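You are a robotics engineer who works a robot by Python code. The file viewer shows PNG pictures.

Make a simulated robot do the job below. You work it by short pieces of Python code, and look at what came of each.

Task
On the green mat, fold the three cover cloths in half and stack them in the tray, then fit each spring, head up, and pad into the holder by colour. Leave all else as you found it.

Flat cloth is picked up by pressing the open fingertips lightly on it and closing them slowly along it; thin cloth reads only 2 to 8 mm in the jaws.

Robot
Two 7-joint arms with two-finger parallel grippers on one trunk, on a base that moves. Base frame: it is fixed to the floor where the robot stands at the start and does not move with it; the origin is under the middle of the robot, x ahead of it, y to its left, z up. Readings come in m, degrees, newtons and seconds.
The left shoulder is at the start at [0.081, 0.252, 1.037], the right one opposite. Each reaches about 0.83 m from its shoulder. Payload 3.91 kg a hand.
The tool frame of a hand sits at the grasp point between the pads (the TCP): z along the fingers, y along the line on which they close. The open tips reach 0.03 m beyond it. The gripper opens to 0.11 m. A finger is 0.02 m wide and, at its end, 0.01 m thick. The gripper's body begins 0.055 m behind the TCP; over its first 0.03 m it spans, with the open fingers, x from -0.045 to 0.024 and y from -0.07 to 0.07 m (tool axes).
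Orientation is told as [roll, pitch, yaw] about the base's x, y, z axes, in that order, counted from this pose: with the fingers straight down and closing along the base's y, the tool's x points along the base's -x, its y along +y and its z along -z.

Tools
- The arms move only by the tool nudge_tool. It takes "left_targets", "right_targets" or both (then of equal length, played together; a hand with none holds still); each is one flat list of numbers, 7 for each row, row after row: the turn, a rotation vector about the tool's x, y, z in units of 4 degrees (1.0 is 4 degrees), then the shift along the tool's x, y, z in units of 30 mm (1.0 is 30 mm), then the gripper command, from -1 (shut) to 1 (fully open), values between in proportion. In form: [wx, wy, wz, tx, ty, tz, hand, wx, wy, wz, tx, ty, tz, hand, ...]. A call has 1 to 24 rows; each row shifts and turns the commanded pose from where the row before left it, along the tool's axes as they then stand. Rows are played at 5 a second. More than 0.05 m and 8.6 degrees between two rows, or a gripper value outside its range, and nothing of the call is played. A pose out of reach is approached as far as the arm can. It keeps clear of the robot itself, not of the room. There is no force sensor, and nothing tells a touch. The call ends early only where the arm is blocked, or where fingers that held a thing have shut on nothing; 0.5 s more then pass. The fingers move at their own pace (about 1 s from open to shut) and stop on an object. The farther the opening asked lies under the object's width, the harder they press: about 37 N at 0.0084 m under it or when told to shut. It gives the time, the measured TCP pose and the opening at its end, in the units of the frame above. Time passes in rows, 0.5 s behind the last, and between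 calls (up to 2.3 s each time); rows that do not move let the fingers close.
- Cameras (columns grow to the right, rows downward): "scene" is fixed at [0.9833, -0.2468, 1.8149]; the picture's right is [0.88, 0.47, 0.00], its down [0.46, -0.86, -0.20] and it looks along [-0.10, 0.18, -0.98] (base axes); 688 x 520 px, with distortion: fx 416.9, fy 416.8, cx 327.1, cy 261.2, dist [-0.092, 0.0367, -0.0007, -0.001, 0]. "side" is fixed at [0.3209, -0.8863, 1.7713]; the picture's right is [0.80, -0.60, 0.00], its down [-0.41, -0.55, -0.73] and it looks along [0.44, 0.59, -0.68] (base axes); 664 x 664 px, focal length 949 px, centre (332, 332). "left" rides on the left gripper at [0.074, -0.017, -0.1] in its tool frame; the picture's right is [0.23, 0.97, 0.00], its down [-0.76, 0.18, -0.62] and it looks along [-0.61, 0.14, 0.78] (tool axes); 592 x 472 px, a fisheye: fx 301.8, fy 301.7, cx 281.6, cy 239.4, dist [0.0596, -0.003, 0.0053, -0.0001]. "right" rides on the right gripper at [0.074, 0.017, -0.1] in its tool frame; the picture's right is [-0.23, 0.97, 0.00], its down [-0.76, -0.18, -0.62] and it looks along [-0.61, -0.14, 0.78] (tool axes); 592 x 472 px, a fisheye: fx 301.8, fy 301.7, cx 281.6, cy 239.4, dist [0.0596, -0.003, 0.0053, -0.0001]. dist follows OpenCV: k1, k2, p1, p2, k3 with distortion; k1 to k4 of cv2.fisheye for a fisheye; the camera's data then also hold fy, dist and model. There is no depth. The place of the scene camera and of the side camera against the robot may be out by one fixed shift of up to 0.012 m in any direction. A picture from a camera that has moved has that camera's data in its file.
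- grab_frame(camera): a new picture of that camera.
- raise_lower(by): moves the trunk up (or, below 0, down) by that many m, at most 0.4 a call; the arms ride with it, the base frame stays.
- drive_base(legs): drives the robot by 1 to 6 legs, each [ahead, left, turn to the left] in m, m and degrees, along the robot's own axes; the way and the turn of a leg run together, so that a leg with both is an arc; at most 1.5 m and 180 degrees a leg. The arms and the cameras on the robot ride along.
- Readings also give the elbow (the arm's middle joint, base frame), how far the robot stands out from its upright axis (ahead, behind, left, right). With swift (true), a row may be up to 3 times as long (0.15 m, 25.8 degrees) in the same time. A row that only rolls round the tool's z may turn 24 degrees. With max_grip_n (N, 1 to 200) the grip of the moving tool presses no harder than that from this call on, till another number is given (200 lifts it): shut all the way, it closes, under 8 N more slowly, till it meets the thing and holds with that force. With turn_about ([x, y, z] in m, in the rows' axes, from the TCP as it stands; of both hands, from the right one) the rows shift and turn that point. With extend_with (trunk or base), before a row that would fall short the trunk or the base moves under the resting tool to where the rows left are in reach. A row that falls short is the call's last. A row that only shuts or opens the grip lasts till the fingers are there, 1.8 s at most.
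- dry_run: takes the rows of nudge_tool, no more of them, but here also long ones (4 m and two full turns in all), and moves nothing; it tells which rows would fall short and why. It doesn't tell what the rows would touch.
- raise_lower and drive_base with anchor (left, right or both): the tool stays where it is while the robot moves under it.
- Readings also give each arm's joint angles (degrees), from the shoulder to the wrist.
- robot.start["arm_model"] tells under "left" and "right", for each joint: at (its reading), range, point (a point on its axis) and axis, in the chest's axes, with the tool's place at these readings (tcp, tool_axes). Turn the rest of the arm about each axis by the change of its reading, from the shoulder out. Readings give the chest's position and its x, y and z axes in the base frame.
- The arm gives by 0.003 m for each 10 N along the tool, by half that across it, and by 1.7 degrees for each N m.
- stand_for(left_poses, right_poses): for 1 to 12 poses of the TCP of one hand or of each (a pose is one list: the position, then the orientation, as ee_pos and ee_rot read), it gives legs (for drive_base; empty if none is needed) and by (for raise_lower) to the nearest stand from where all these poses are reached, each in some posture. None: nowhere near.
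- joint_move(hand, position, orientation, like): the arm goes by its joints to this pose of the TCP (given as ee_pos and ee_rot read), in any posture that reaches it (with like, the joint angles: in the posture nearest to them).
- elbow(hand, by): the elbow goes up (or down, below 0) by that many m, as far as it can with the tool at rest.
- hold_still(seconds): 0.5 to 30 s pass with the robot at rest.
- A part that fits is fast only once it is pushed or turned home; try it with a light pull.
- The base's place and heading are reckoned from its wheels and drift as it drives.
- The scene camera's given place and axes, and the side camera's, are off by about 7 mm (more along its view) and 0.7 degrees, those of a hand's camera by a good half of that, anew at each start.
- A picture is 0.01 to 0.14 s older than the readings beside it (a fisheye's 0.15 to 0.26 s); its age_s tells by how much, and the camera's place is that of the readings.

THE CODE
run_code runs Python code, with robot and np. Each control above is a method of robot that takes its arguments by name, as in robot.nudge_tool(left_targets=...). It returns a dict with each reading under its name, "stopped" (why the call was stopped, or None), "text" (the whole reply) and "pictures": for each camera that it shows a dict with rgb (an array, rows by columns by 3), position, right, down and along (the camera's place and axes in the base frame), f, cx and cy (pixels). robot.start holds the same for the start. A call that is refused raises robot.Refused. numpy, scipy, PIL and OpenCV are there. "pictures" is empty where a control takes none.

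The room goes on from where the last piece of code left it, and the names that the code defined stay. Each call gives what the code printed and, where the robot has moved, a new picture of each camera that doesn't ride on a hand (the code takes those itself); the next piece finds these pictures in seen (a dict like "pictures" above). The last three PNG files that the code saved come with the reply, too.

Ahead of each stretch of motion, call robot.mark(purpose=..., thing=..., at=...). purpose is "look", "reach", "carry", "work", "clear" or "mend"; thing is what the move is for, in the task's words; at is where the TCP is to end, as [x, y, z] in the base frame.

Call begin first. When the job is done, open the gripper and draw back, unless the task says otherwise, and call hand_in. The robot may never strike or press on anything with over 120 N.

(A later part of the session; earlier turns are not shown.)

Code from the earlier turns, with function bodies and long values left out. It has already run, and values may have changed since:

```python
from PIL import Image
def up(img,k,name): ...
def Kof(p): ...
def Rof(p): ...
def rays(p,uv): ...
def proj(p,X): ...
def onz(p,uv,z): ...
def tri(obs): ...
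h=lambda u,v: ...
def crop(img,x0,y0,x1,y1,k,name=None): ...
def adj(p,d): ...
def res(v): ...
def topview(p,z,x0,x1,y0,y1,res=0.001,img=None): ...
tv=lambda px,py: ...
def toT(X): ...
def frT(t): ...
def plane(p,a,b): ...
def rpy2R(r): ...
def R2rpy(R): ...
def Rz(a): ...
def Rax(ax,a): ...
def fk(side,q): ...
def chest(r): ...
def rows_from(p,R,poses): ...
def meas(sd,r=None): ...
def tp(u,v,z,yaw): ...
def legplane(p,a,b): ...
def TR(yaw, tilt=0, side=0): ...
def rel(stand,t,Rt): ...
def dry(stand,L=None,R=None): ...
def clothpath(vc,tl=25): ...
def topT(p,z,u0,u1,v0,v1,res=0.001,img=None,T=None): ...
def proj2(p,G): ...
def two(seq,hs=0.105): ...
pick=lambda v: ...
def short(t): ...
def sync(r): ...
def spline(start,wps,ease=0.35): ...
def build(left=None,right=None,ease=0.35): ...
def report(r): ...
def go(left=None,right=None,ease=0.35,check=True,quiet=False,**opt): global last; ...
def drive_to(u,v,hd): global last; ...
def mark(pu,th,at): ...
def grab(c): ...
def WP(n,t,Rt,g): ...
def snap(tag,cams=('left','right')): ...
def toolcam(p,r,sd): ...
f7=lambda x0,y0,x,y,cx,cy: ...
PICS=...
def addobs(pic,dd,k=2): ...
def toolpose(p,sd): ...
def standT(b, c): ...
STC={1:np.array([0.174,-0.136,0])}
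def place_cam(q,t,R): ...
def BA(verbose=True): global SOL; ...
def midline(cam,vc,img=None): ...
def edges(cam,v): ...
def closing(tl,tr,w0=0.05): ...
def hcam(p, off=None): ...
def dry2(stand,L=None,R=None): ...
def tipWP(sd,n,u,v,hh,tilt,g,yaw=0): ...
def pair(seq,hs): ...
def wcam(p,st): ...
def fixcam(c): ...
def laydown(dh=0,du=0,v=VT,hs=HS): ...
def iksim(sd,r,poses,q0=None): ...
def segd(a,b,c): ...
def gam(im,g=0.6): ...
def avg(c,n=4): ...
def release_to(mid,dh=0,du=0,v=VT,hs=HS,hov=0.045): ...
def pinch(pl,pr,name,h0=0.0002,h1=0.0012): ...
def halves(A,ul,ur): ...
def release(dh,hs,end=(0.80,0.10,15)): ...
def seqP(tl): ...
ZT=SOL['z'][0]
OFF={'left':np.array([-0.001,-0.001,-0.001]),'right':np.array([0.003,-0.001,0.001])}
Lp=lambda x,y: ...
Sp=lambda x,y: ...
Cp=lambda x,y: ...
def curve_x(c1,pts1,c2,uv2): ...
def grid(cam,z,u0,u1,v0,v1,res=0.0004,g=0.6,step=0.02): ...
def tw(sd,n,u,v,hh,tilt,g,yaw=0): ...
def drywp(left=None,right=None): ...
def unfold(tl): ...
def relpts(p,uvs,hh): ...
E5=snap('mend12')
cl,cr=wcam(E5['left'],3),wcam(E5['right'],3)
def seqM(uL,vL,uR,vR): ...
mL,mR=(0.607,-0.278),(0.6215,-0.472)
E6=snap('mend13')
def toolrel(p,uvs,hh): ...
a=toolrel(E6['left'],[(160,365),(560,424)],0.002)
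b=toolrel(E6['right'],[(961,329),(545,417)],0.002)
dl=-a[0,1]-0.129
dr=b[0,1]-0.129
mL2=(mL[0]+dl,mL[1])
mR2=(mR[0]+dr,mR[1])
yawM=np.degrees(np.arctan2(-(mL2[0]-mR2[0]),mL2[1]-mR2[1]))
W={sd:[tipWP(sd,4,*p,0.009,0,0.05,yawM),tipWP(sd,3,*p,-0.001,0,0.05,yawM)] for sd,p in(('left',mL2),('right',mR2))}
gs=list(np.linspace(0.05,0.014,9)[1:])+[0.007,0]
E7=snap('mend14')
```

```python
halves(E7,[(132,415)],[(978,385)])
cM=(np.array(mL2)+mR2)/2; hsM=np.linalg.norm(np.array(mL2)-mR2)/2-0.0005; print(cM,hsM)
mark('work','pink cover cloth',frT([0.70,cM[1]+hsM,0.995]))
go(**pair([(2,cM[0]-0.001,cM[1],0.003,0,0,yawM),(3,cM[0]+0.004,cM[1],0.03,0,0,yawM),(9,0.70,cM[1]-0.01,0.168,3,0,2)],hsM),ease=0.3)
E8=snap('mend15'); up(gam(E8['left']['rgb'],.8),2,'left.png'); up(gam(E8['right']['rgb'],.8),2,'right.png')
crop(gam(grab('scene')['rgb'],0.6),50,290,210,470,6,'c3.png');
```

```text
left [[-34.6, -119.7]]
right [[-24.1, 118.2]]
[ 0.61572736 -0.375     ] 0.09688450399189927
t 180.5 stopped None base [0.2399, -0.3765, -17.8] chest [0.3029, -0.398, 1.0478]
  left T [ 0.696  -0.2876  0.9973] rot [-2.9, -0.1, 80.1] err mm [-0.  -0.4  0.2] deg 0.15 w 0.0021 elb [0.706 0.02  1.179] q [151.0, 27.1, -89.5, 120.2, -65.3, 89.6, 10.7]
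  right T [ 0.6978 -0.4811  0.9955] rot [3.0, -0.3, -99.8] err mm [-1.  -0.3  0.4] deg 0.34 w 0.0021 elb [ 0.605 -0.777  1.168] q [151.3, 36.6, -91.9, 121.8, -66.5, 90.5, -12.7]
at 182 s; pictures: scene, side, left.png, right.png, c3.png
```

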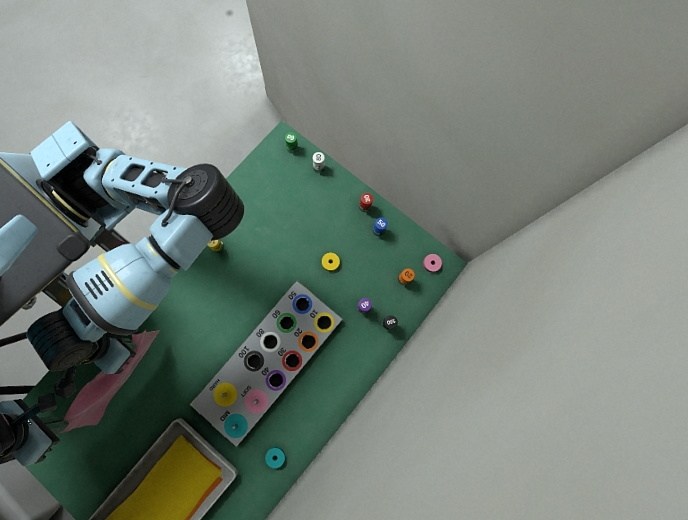

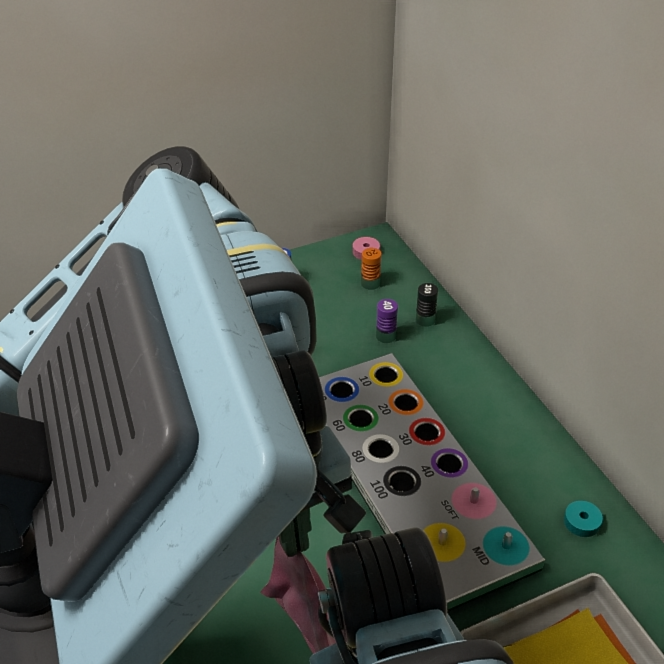

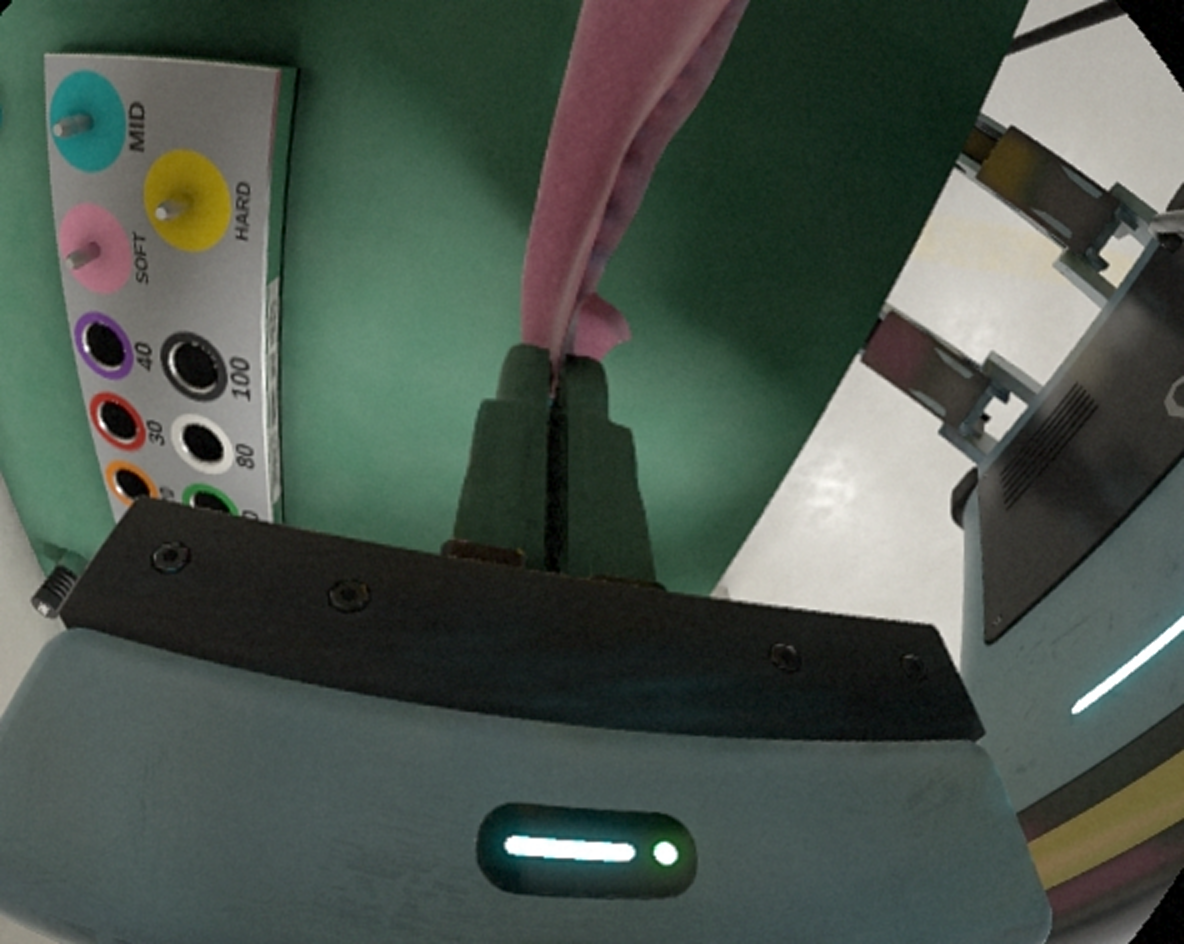

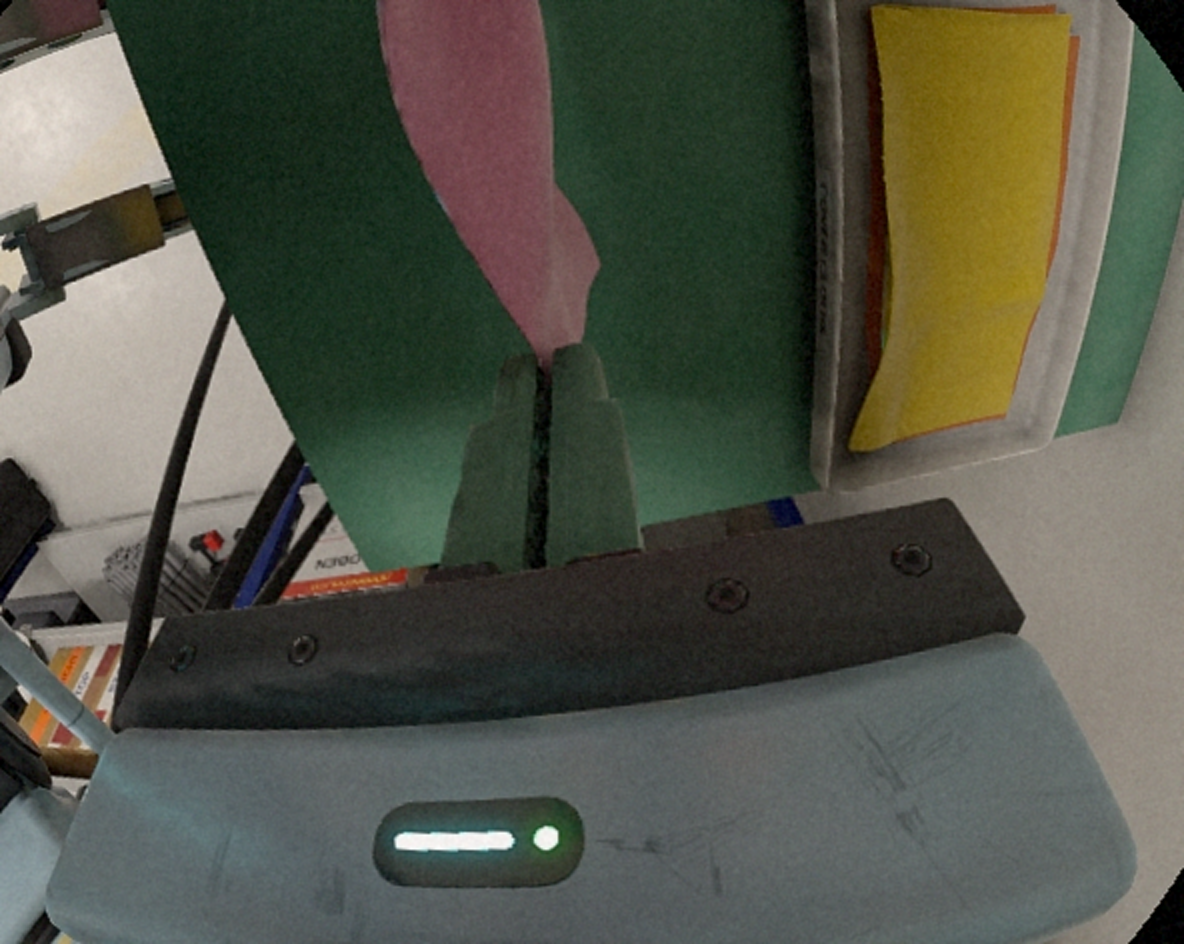

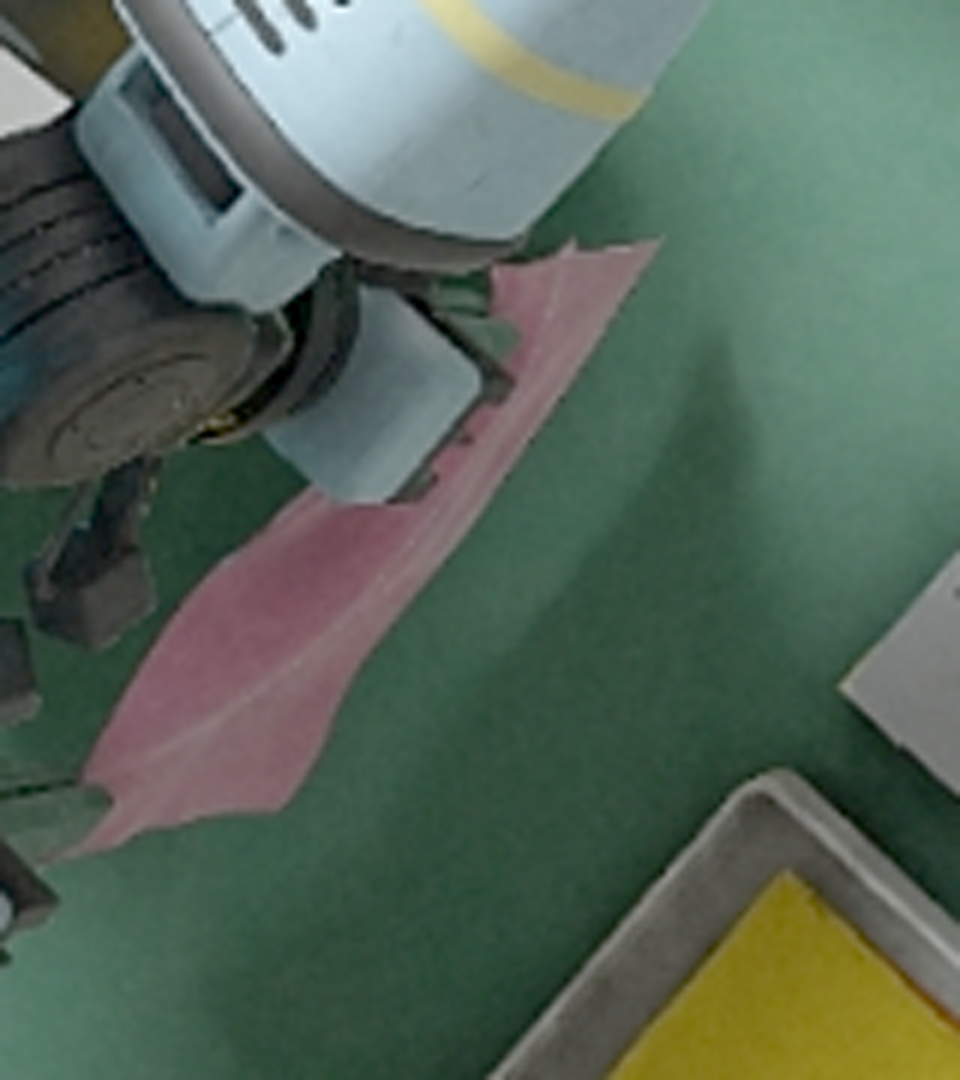

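```python
crop(gam(avg('side',4),0.5),240,510,360,664,7,'c1.png')
crop(gam(avg('left',4),0.6),240,0,400,200,5,'c2.png')
cl=wcam(E8['left'],3); cr=wcam(E8['right'],3); cs=fixcam('scene'); cd=fixcam('side'); tip=cl['t']+0.03*cl['R'][:,2]; tipr=cr['t']+0.03*cr['R'][:,2]
for a,b in[(h(630,338),(264,592)),(h(628,318),(264,592))]:
    X,e=tri([(cl,a),(cd,b)]); print('stick-out',toT(X-tip).round(3),e)
Cq=lambda x,y:(50+x/6-.5,290+y/6-.5)
X,e=tri([(cr,h(599,265)),(cs,Cq(283,808))]); print('right far corner',toT(X-tipr).round(3),e)
for dz in(-0.12,-0.11,-0.1,-0.09,-0.07,-0.05): print(dz,toT(onz(cs,[Cq(662,237),Cq(573,240)],tip[2]+dz)-tip).round(3).tolist())
```

```text
stick-out [-0.031  0.016 -0.084] [1.6, 1.6]
stick-out [-0.029  0.012 -0.084] [2.3, 2.3]
right far corner [ 0.021 -0.007 -0.106] [1.0, 1.0]
-0.12 [[-0.016, 0.039, -0.12], [-0.042, 0.015, -0.12]]
-0.11 [[-0.013, 0.041, -0.11], [-0.038, 0.018, -0.11]]
-0.1 [[-0.009, 0.044, -0.1], [-0.035, 0.02, -0.1]]
-0.09 [[-0.006, 0.046, -0.09], [-0.031, 0.023, -0.09]]
-0.07 [[0.001, 0.05, -0.07], [-0.024, 0.028, -0.07]]
-0.05 [[0.008, 0.055, -0.05], [-0.016, 0.033, -0.05]]
at 182 s; pictures: c1.png, c2.png
```

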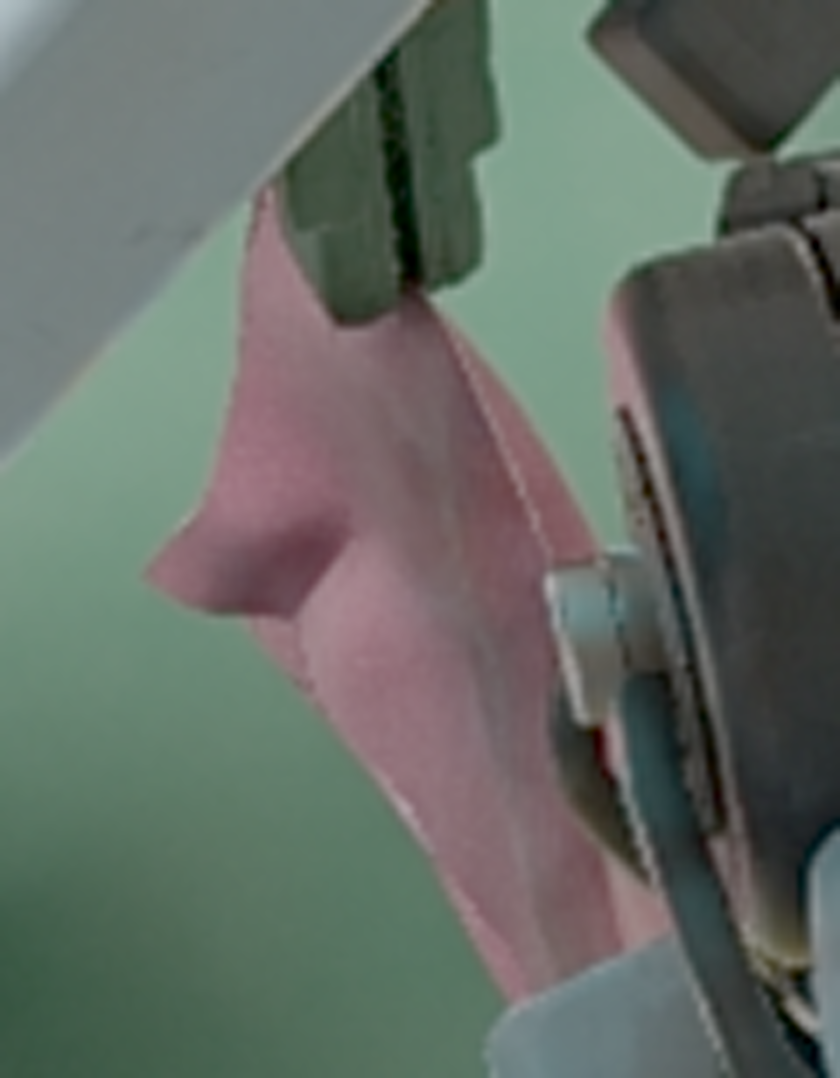

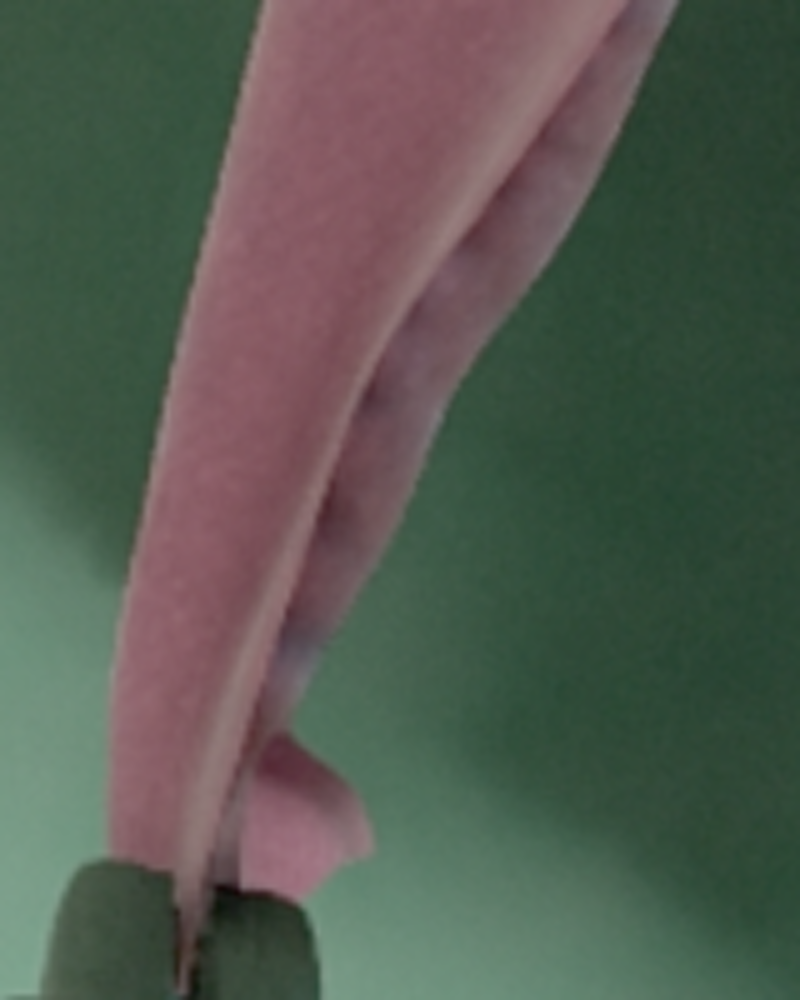

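```python
VA=-0.533
def seqA(tl):
    f=lambda u,v,hh,t:(u-0.03*np.sin(np.radians(t)),v,ZT+hh+0.03*np.cos(np.radians(t)),t)
    return [f(0.78,-0.46,0.16,0),f(0.80,VA,0.118,0),f(0.905,VA,0.108,tl*0.3),f(0.948,VA,0.078,tl*0.6),f(0.993,VA,0.027,tl),f(0.995,VA,0.06,tl),f(0.96,VA,0.11,10)]
for st in[(0.375,-0.31,-11),(0.37,-0.32,-10),(0.38,-0.32,-12),(0.385,-0.32,-10)]:
    print(st,[dry2(st,*two(seqA(tl),hsM)) for tl in(0,-6,-10)])
# how far the trunk stands out at mat height
a=tri([(wcam(E8['left'],3),h(1012,500)),(wcam(E7['left'],3),h(1024,716))]); print('vent end',toT(a[0]).round(3),a[1])
a=tri([(wcam(E8['left'],3),h(1097,397)),(wcam(E7['left'],3),h(1184,552))]); print('vent',toT(a[0]).round(3),a[1])
a=tri([(wcam(E8['left'],3),h(966,490)),(wcam(E7['left'],3),h(950,600)),(wcam(E6['left'],3),h(940,575))]); print('hip knob',toT(a[0]).round(3),a[1])
a=tri([(wcam(E8['left'],3),h(988,641)),(wcam(E6['left'],3),h(1046,889))]); print('plate top corner',toT(a[0]).round(3),a[1])
```

```text
(0.375, -0.31, -11) ['OK', 'OK', 'OK']
(0.37, -0.32, -10) ['OK', 'OK', "left : row 6 (row 6: the arm would meet the robot's body; short by 0.022 m and 0.0 degrees"]
(0.38, -0.32, -12) ['OK', 'OK', 'OK']
(0.385, -0.32, -10) ['OK', 'OK', 'OK']
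vent end [ 0.4   -0.232  0.847] [2.6, 2.6]
vent [ 0.366 -0.31   0.826] [1.1, 1.1]
hip knob [ 0.288 -0.159  0.709] [1.7, 3.4, 4.3]
plate top corner [ 0.45  -0.22   0.944] [14.9, 14.9]
at 182 s; pictures: scene, side
```

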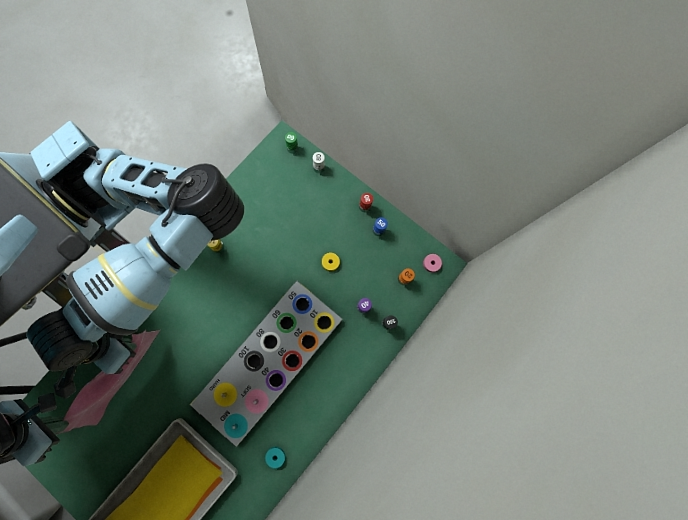

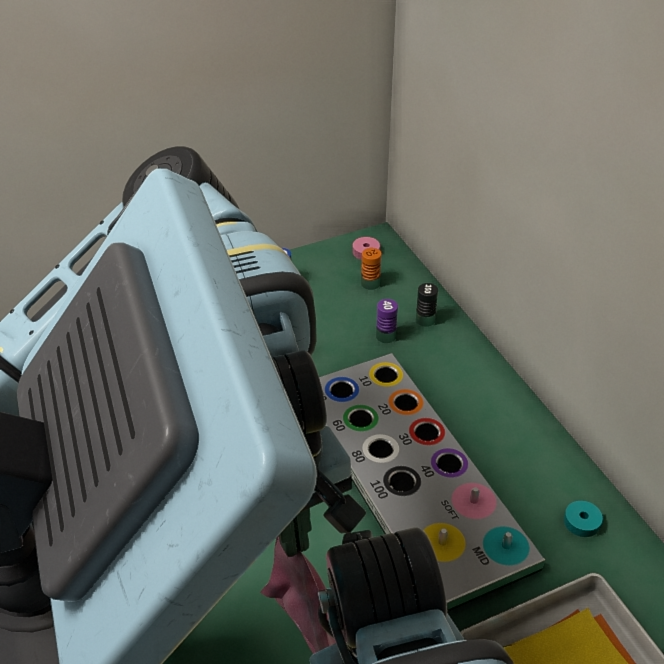

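```python
VA=-0.531
mark('carry','pink cover cloth',frT([0.995,VA+hsM,0.857]))
r=drive_to(0.378,-0.315,-11)
go(**pair([(9,0.795,VA,0.128,0,0)],hsM),ease=0.25)
F1=snap('STA'); up(gam(F1['left']['rgb'],.8),2,'left.png'); up(gam(F1['right']['rgb'],.8),2,'right.png')
```

```text
leg [0.064 0.013] -5.1
t 183.1 stopped None base [0.3064, -0.3878, -22.9] chest [0.3649, -0.4125, 1.0479]
  left T [ 0.7621 -0.3172  0.9972] rot [-2.9, -0.1, 75.0] err mm [0. 0. 0.] deg 0.0 w 0.0021 elb [ 0.8   -0.013  1.179] q [151.0, 27.1, -89.5, 120.2, -65.4, 89.6, 10.7]
  right T [ 0.7468 -0.5103  0.9956] rot [2.9, 0.0, -104.9] err mm [0. 0. 0.] deg 0.0 w 0.0021 elb [ 0.628 -0.798  1.167] q [151.1, 36.8, -91.7, 121.9, -66.5, 90.3, -12.9]
stand [ 0.3801 -0.316   0.    ] -10.95
t 185.4 stopped None base [0.3066, -0.3878, -22.9] chest [0.3654, -0.4129, 1.0474]
  left T [ 0.7959 -0.4338  0.9565] rot [-0.2, 0.0, 78.3] err mm [-0.1 -0.7 -0.6] deg 0.32 w 0.0021 elb [ 0.816 -0.126  1.156] q [145.1, 7.9, -94.1, 97.6, -69.4, 86.3, 9.2]
  right T [ 0.7922 -0.6273  0.9544] rot [0.3, 0.0, -102.3] err mm [ 0.2 -0.4 -0.7] deg 0.46 w 0.0021 elb [ 0.584 -0.853  1.117] q [144.7, 50.7, -96.3, 114.6, -74.0, 93.4, -36.7]
at 186 s; pictures: scene, side, left.png, right.png
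```

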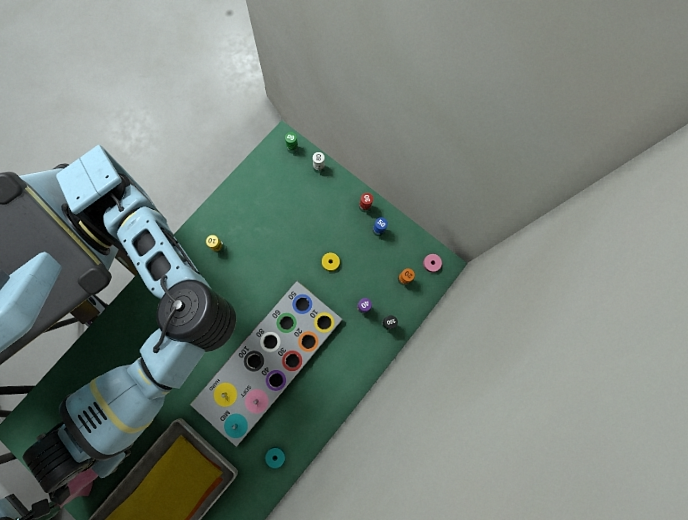

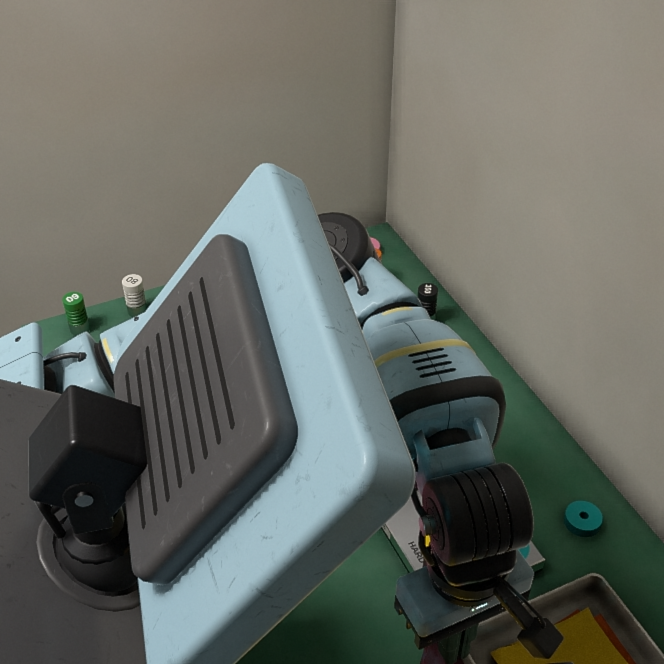

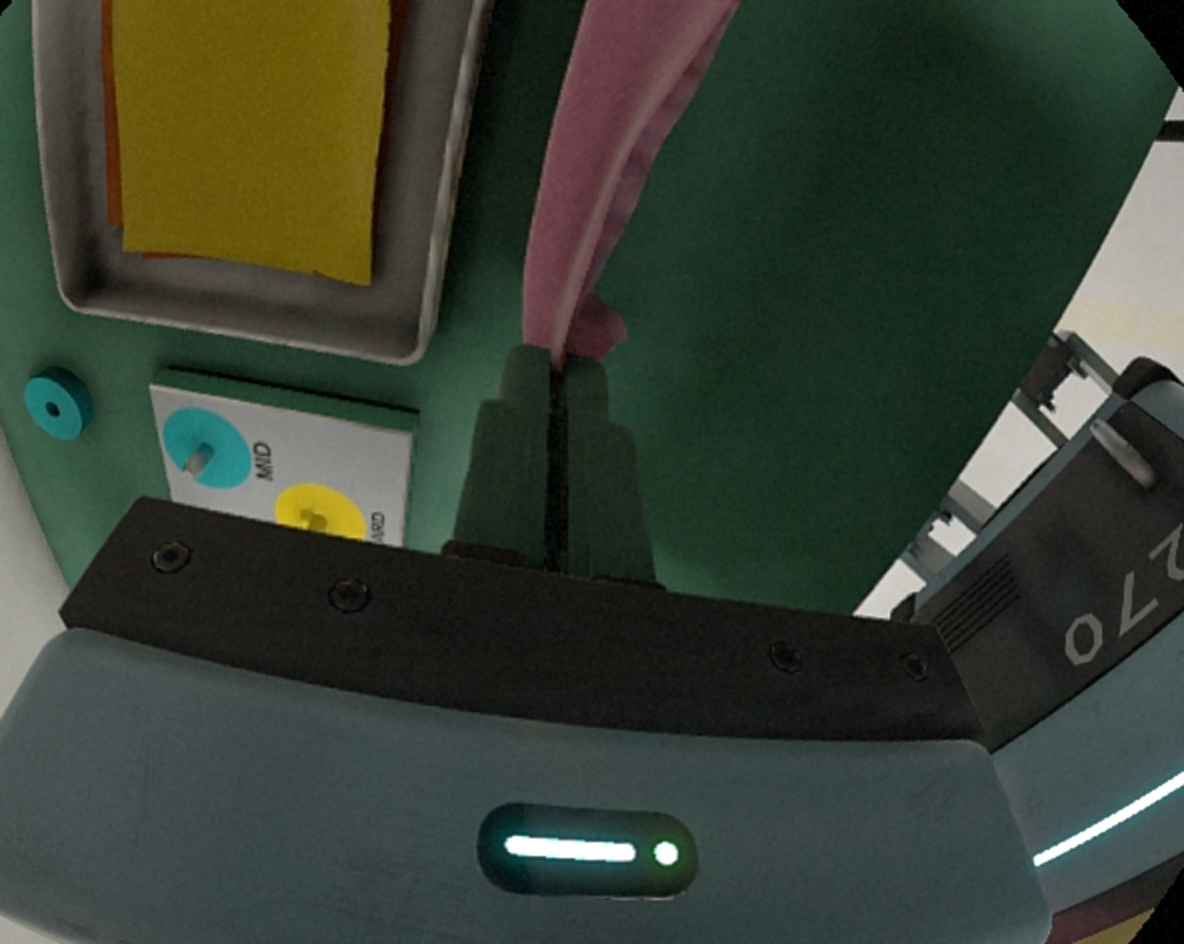

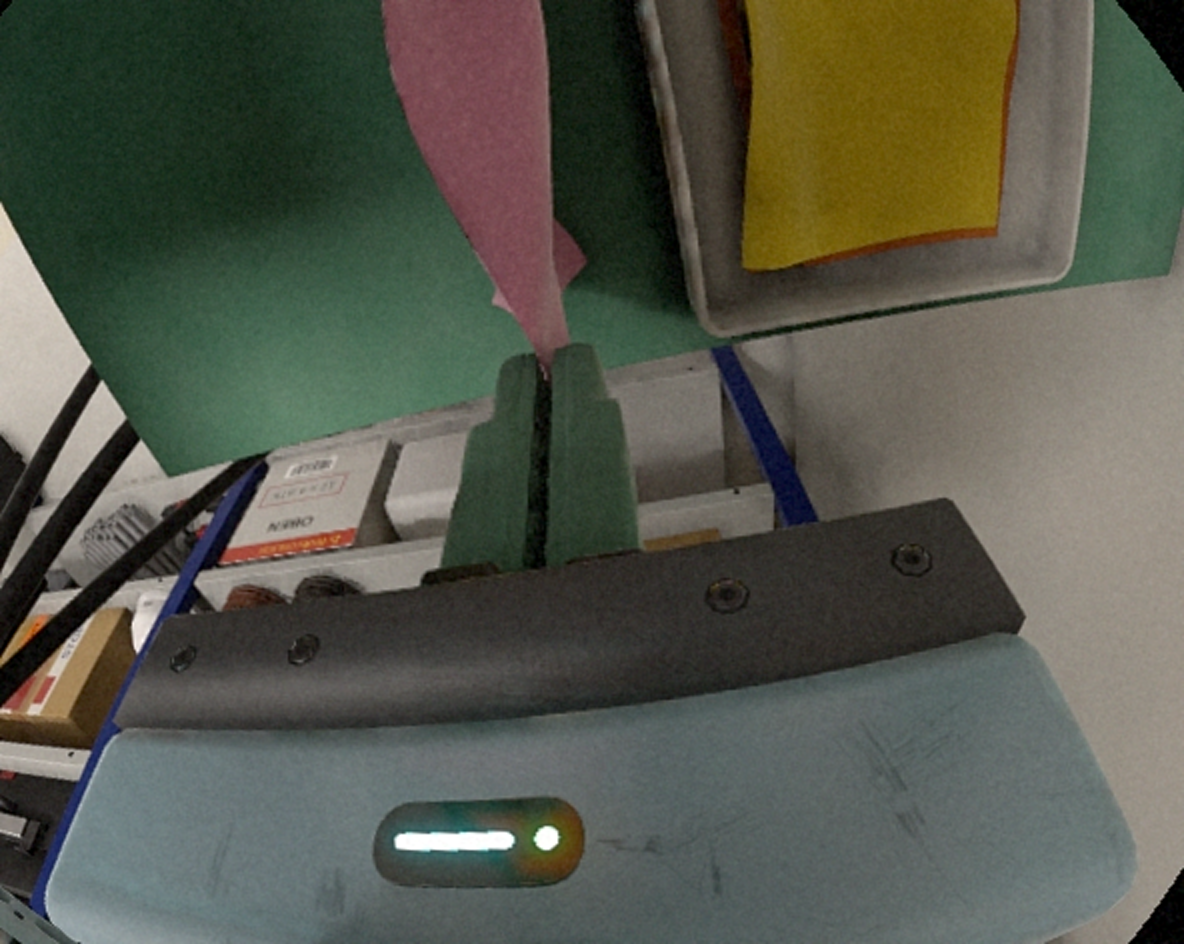

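```python
PICS['L9']=dict(p=F1['left'],cam='left',st=4); STC[4]=np.array([0.3065,-0.3878,0])
addobs('L9',{'d_teal':(53,409),'p_mid':(206,447)})
BA(False); ZT=SOL['z'][0]; print(ZT,SOL['S'][4],toT(SOL['TW']['L9'][0]-SOL['TP']['L9'][0]).round(4))
cl,cr=hcam(F1['left']),hcam(F1['right'])
a=toT(onz(cl,[h(240,341),h(47,150),h(462,150)],ZT+.022-OFF['left'][2])); b=toT(onz(cr,[h(890,309),h(1088,120),h(668,150)],ZT+.022-OFF['right'][2])); print(a.round(4),b.round(4))
print('yellow',toT(onz(cl,[h(122,251),h(371,285)],ZT+.009)).round(3).tolist(),toT(onz(cr,[h(998,228),h(745,270)],ZT+.009)).round(3).tolist())
duL=(a[1,0]+a[2,0])/2-0.9365; duR=(b[1,0]+b[2,0])/2-0.9365; dv=(a[0,1]+b[0,1])/2+0.529; print(duL,duR,dv)
assert max(abs(duL),abs(duR),abs(dv))<0.01
OFF['left'][0]=-duL; OFF['right'][0]=-duR; OFF['left'][1]=-dv; OFF['right'][1]=-dv
go(**pair([(3,0.825,VA,0.112,0,0),(5,0.90,VA,0.106,-3,0),(4,0.946,VA,0.079,-6,0),(3,0.975,VA,0.047,-9,0),(3,0.991,VA,0.027,-10,0)],hsM),ease=0.3)
F2=snap('STA2'); up(gam(F2['left']['rgb'],.7),2,'left.png'); up(gam(F2['right']['rgb'],.7),2,'right.png')
```

```text
0.7980342653931198 [ 0.00240124  0.00278108 -0.00740194] [-0.001   0.0011 -0.0002]
[[ 0.9295 -0.3672  0.821 ]
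 [ 1.0292 -0.4491  0.821 ]
 [ 0.8391 -0.4668  0.821 ]] [[ 0.9342 -0.6787  0.819 ]
 [ 1.0371 -0.5982  0.819 ]
 [ 0.8428 -0.5949  0.819 ]]
yellow [[1.001, -0.398, 0.807], [0.871, -0.399, 0.807]] [[0.998, -0.65, 0.807], [0.87, -0.654, 0.807]]
-0.0023596287296249185 0.0034591147199293237 0.006063207601760379
t 189.9 stopped None base [0.3066, -0.3878, -22.9] chest [0.3657, -0.4125, 1.0473]
  left T [ 0.9947 -0.428   0.8552] rot [9.9, -0.1, 78.1] err mm [ 0.8  0.  -0.4] deg 0.15 w 0.0023 elb [ 0.818 -0.201  1.052] q [127.3, -4.9, -98.6, 37.8, -72.9, 93.4, -37.0]
  right T [ 1.0003 -0.6209  0.8539] rot [-9.9, -0.3, -101.9] err mm [0.7 0.9 0.3] deg 0.32 w 0.0021 elb [ 0.731 -0.68   1.053] q [127.6, 12.0, -100.4, 40.1, -77.6, 96.3, -73.2]
at 190 s; pictures: scene, side, left.png, right.png
```

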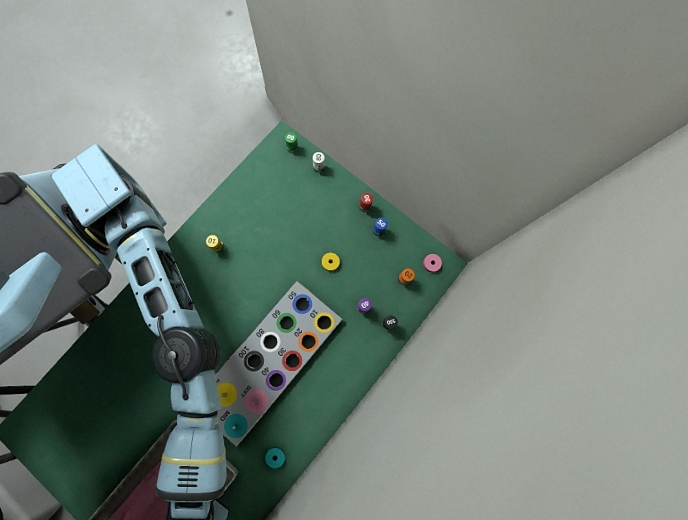

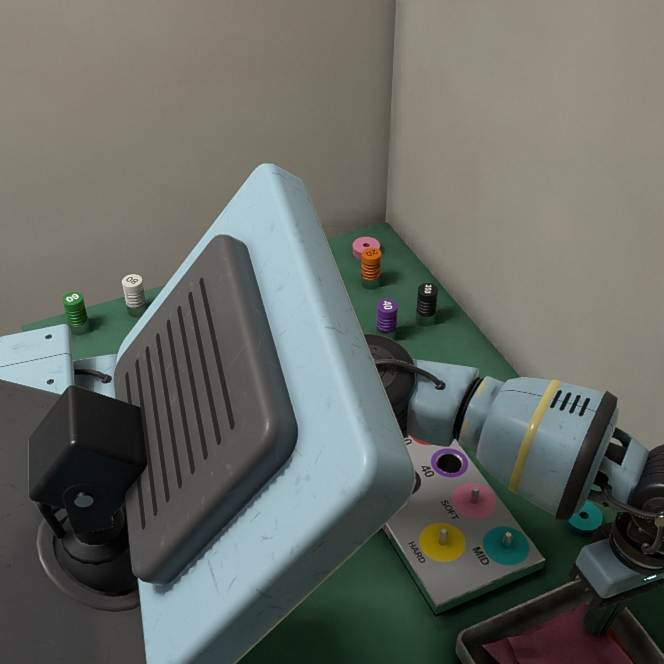

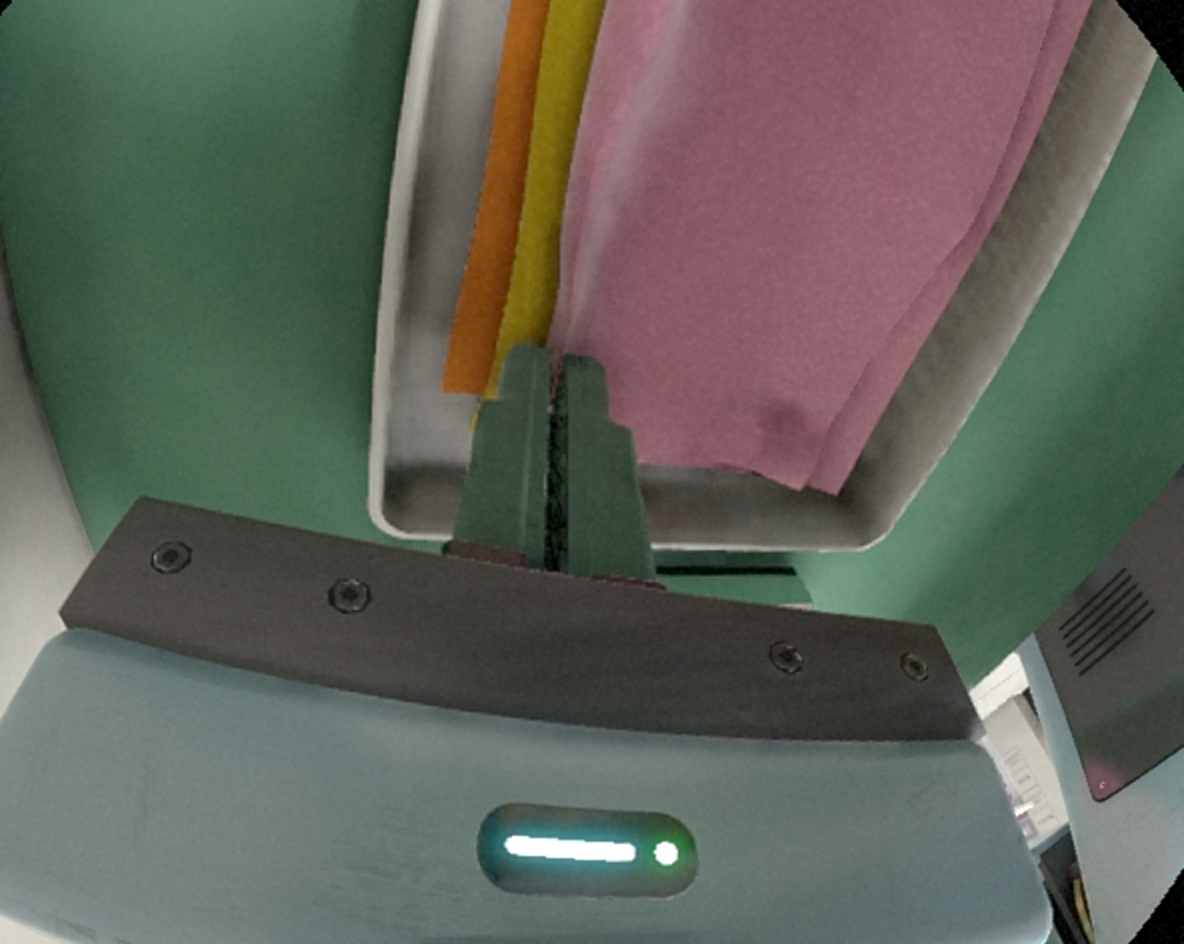

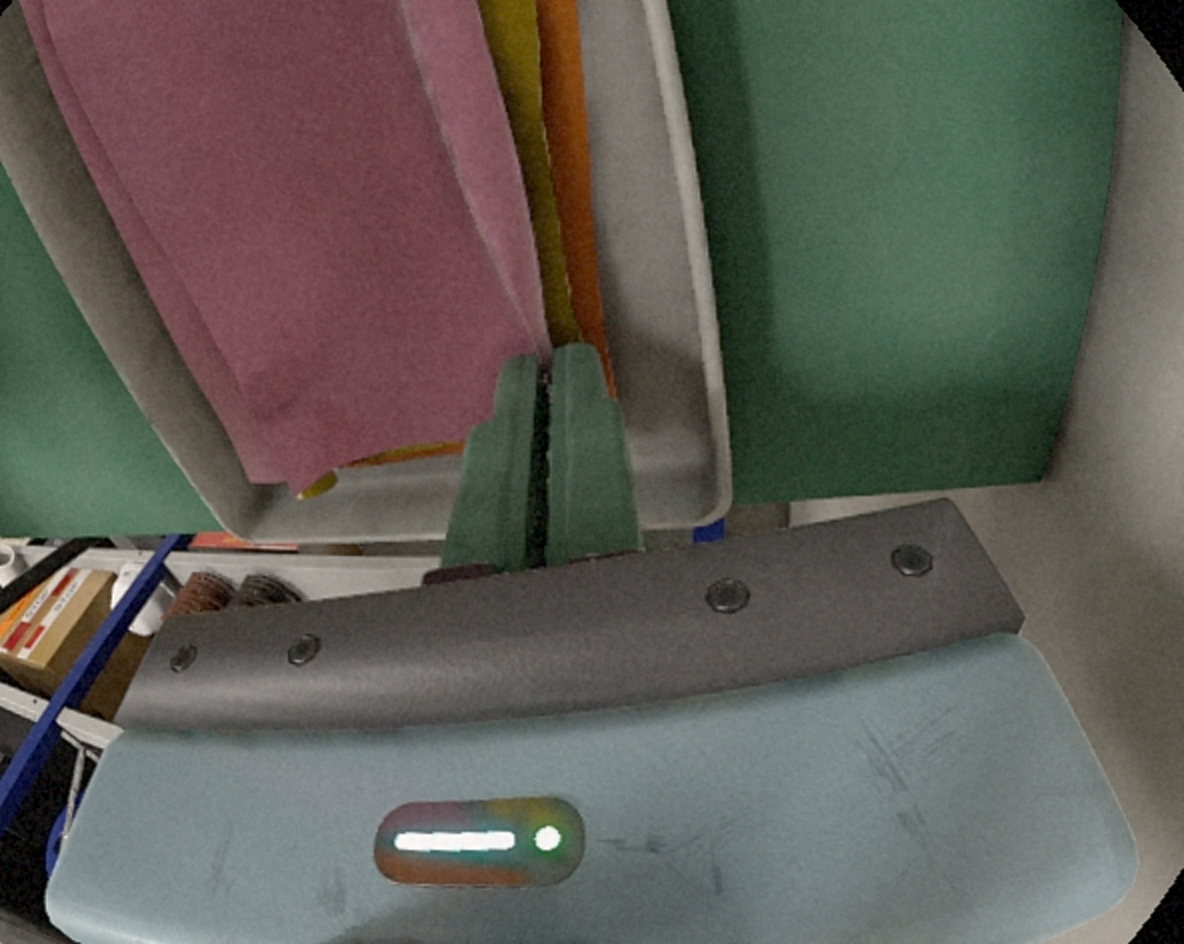

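```python
mark('clear','pink cover cloth',frT([0.90,VA+hsM,0.97]))
go(**pair([(1,0.993,VA,0.027,-10,0),(1,0.993,VA,0.027,-10,0.016),(3,0.996,VA,0.058,-6,0.026),(7,0.90,VA,0.14,3,0.05)],hsM-0.001),ease=0.5)
F3=snap('stack'); up(gam(F3['left']['rgb'],.7),2,'left.png'); up(gam(F3['right']['rgb'],.7),2,'right.png')
```

```text
t 193.2 stopped None base [0.3066, -0.3878, -22.9] chest [0.3651, -0.4124, 1.0489]
  left T [ 0.8967 -0.4286  0.969 ] rot [-3.1, 0.1, 78.0] err mm [0.6 0.4 0. ] deg 0.15 w 0.0504 elb [ 0.818 -0.127  1.148] q [143.5, 7.7, -96.2, 80.5, -73.1, 89.6, -7.6]
  right T [ 0.902  -0.62    0.9672] rot [2.9, 0.1, -102.1] err mm [0.1 0.9 0.2] deg 0.21 w 0.0502 elb [ 0.645 -0.802  1.125] q [142.3, 36.9, -96.8, 89.6, -77.1, 92.4, -48.3]
at 193 s; pictures: scene, side, left.png, right.png
```

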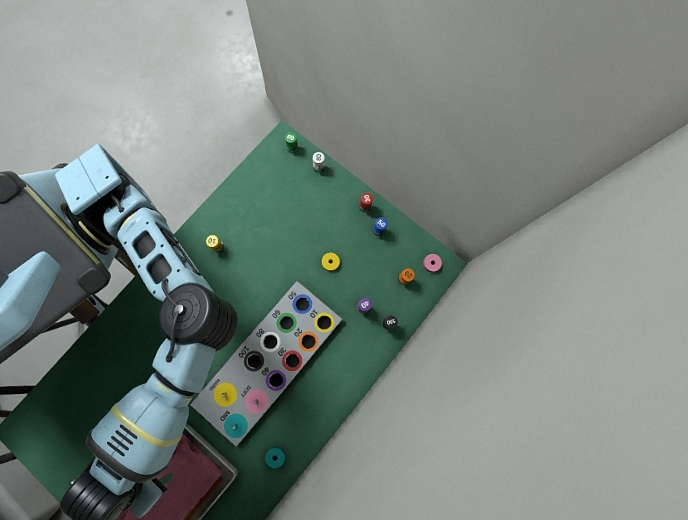

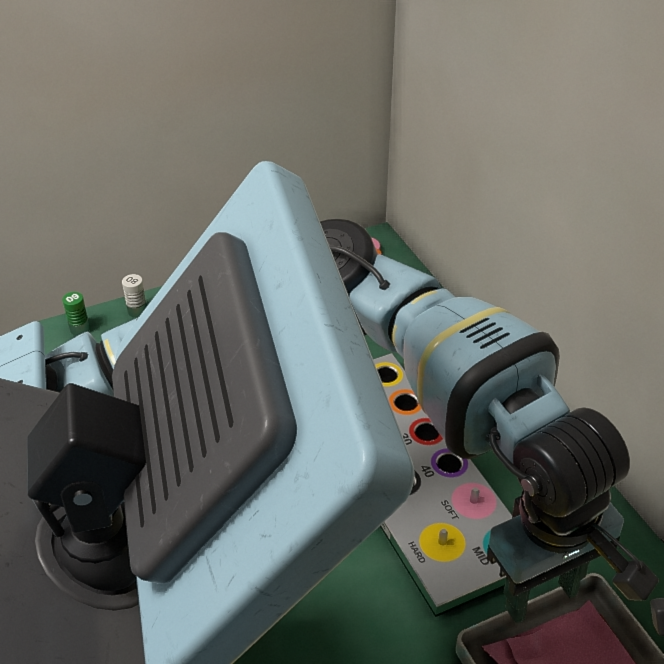

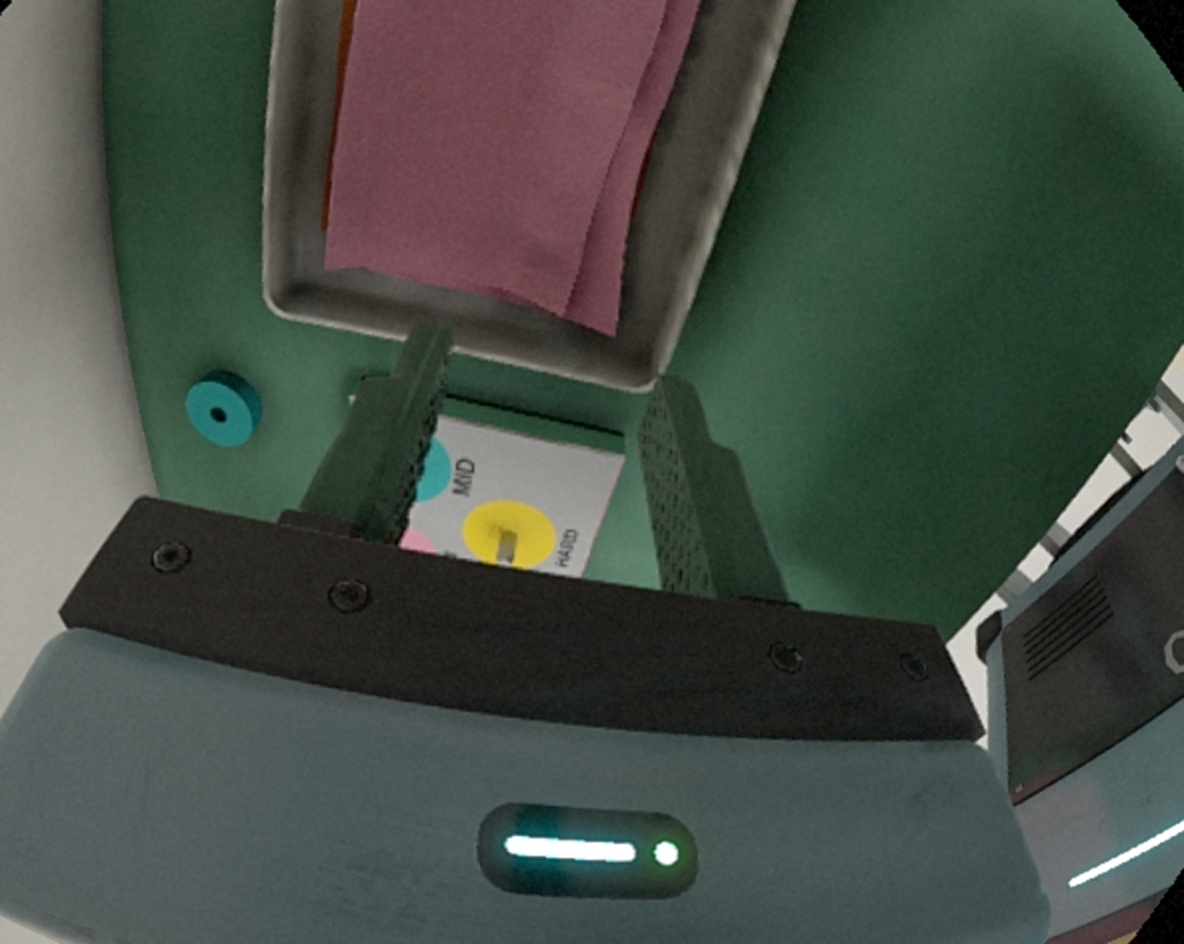

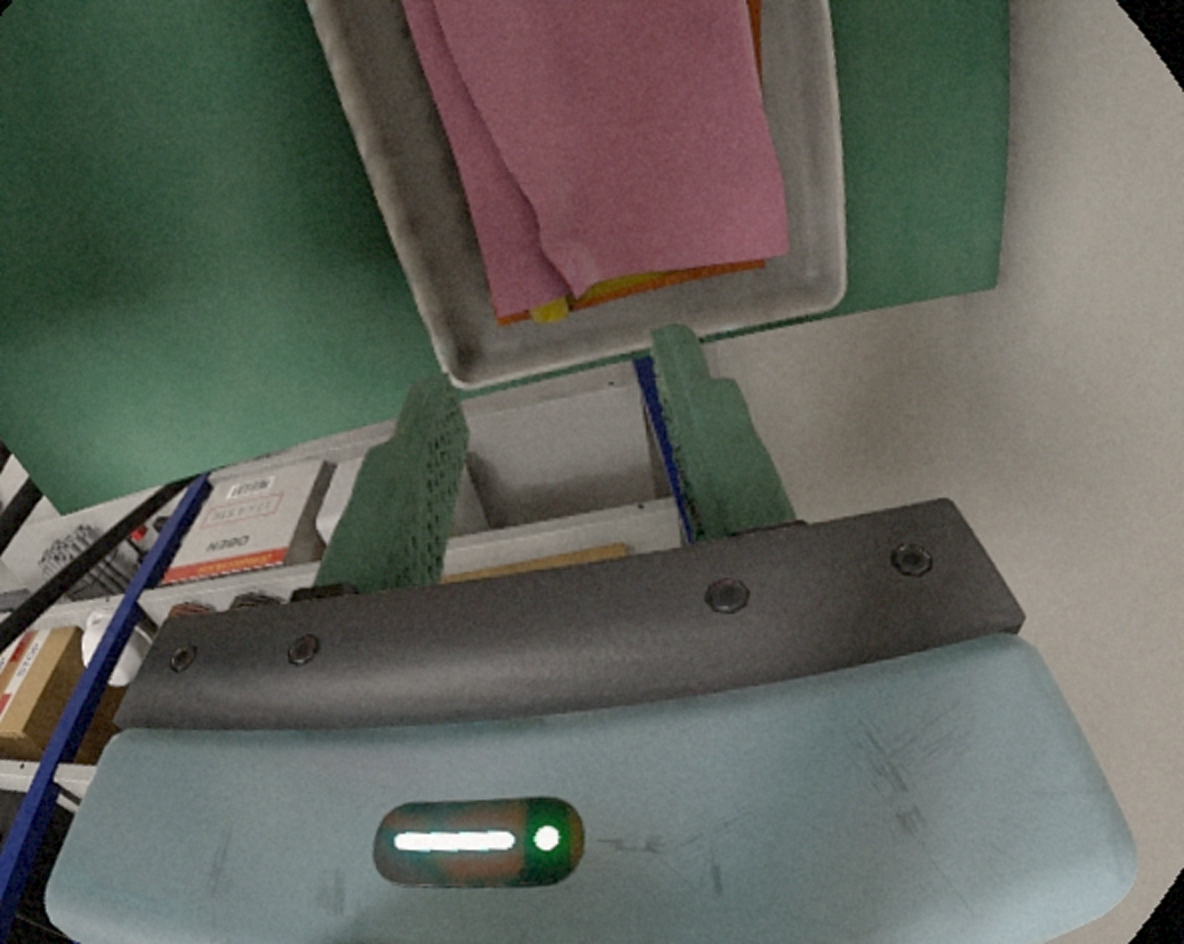

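```python
def wc2(p):
    q=hcam(p); o=dict(q); d=frT(OFF[p['cam']]); o['position']=q['position']+d; o['t']=q['t']+d; return o
cl,cr=wc2(F3['left']),wc2(F3['right'])
cl2,cr2=wc2(F2['left']),wc2(F2['right'])
print('left top/bottom/fold',toT(onz(cl,[h(565,317),h(616,336),h(325,268)],ZT+.017)).round(4).tolist())
print('right top/bottom/fold',toT(onz(cr,[h(577,298),h(497,316),h(787,254)],ZT+.017)).round(4).tolist())
print('before: left',toT(onz(cl2,[h(802,490),h(838,494)],ZT+.017)).round(4).tolist(),'right',toT(onz(cr2,[h(297,497),h(252,483)],ZT+.017)).round(4).tolist())
X,e=tri([(cr,h(497,316)),(cr2,h(252,483))]);print('bottom right tri',toT(X).round(4),X[2]-ZT,e)
X,e=tri([(cl,h(616,336)),(cl2,h(838,494))]);print('bottom left tri',toT(X).round(4),X[2]-ZT,e)
cl['rgb']=avg('left').astype(np.uint8); cr['rgb']=avg('right').astype(np.uint8)
Image.fromarray(np.hstack([grid(cl,ZT+.016,0.83,1.05,-0.53,-0.36,res=0.0003),grid(cr,ZT+.016,0.83,1.05,-0.70,-0.53,res=0.0003)])).save('c1.png')
crop(gam(cr['rgb'],0.6),220,90,420,200,6,'c2.png');
```

```text
left top/bottom/fold [[0.8943, -0.4023, 0.815], [0.8697, -0.3991, 0.815], [1.007, -0.4019, 0.815]]
right top/bottom/fold [[0.9079, -0.6538, 0.815], [0.8709, -0.6531, 0.815], [1.006, -0.653, 0.815]]
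before: left [[0.8884, -0.3988, 0.815], [0.8706, -0.3983, 0.815]] right [[0.8788, -0.6676, 0.815], [0.8609, -0.6592, 0.815]]
bottom right tri [ 0.8728 -0.6507  0.8244] 0.02639193006429752 [1.2, 1.2]
bottom left tri [ 0.8697 -0.3982  0.8142] 0.016130752009912097 [0.5, 0.5]
at 193 s; pictures: c1.png, c2.png
```

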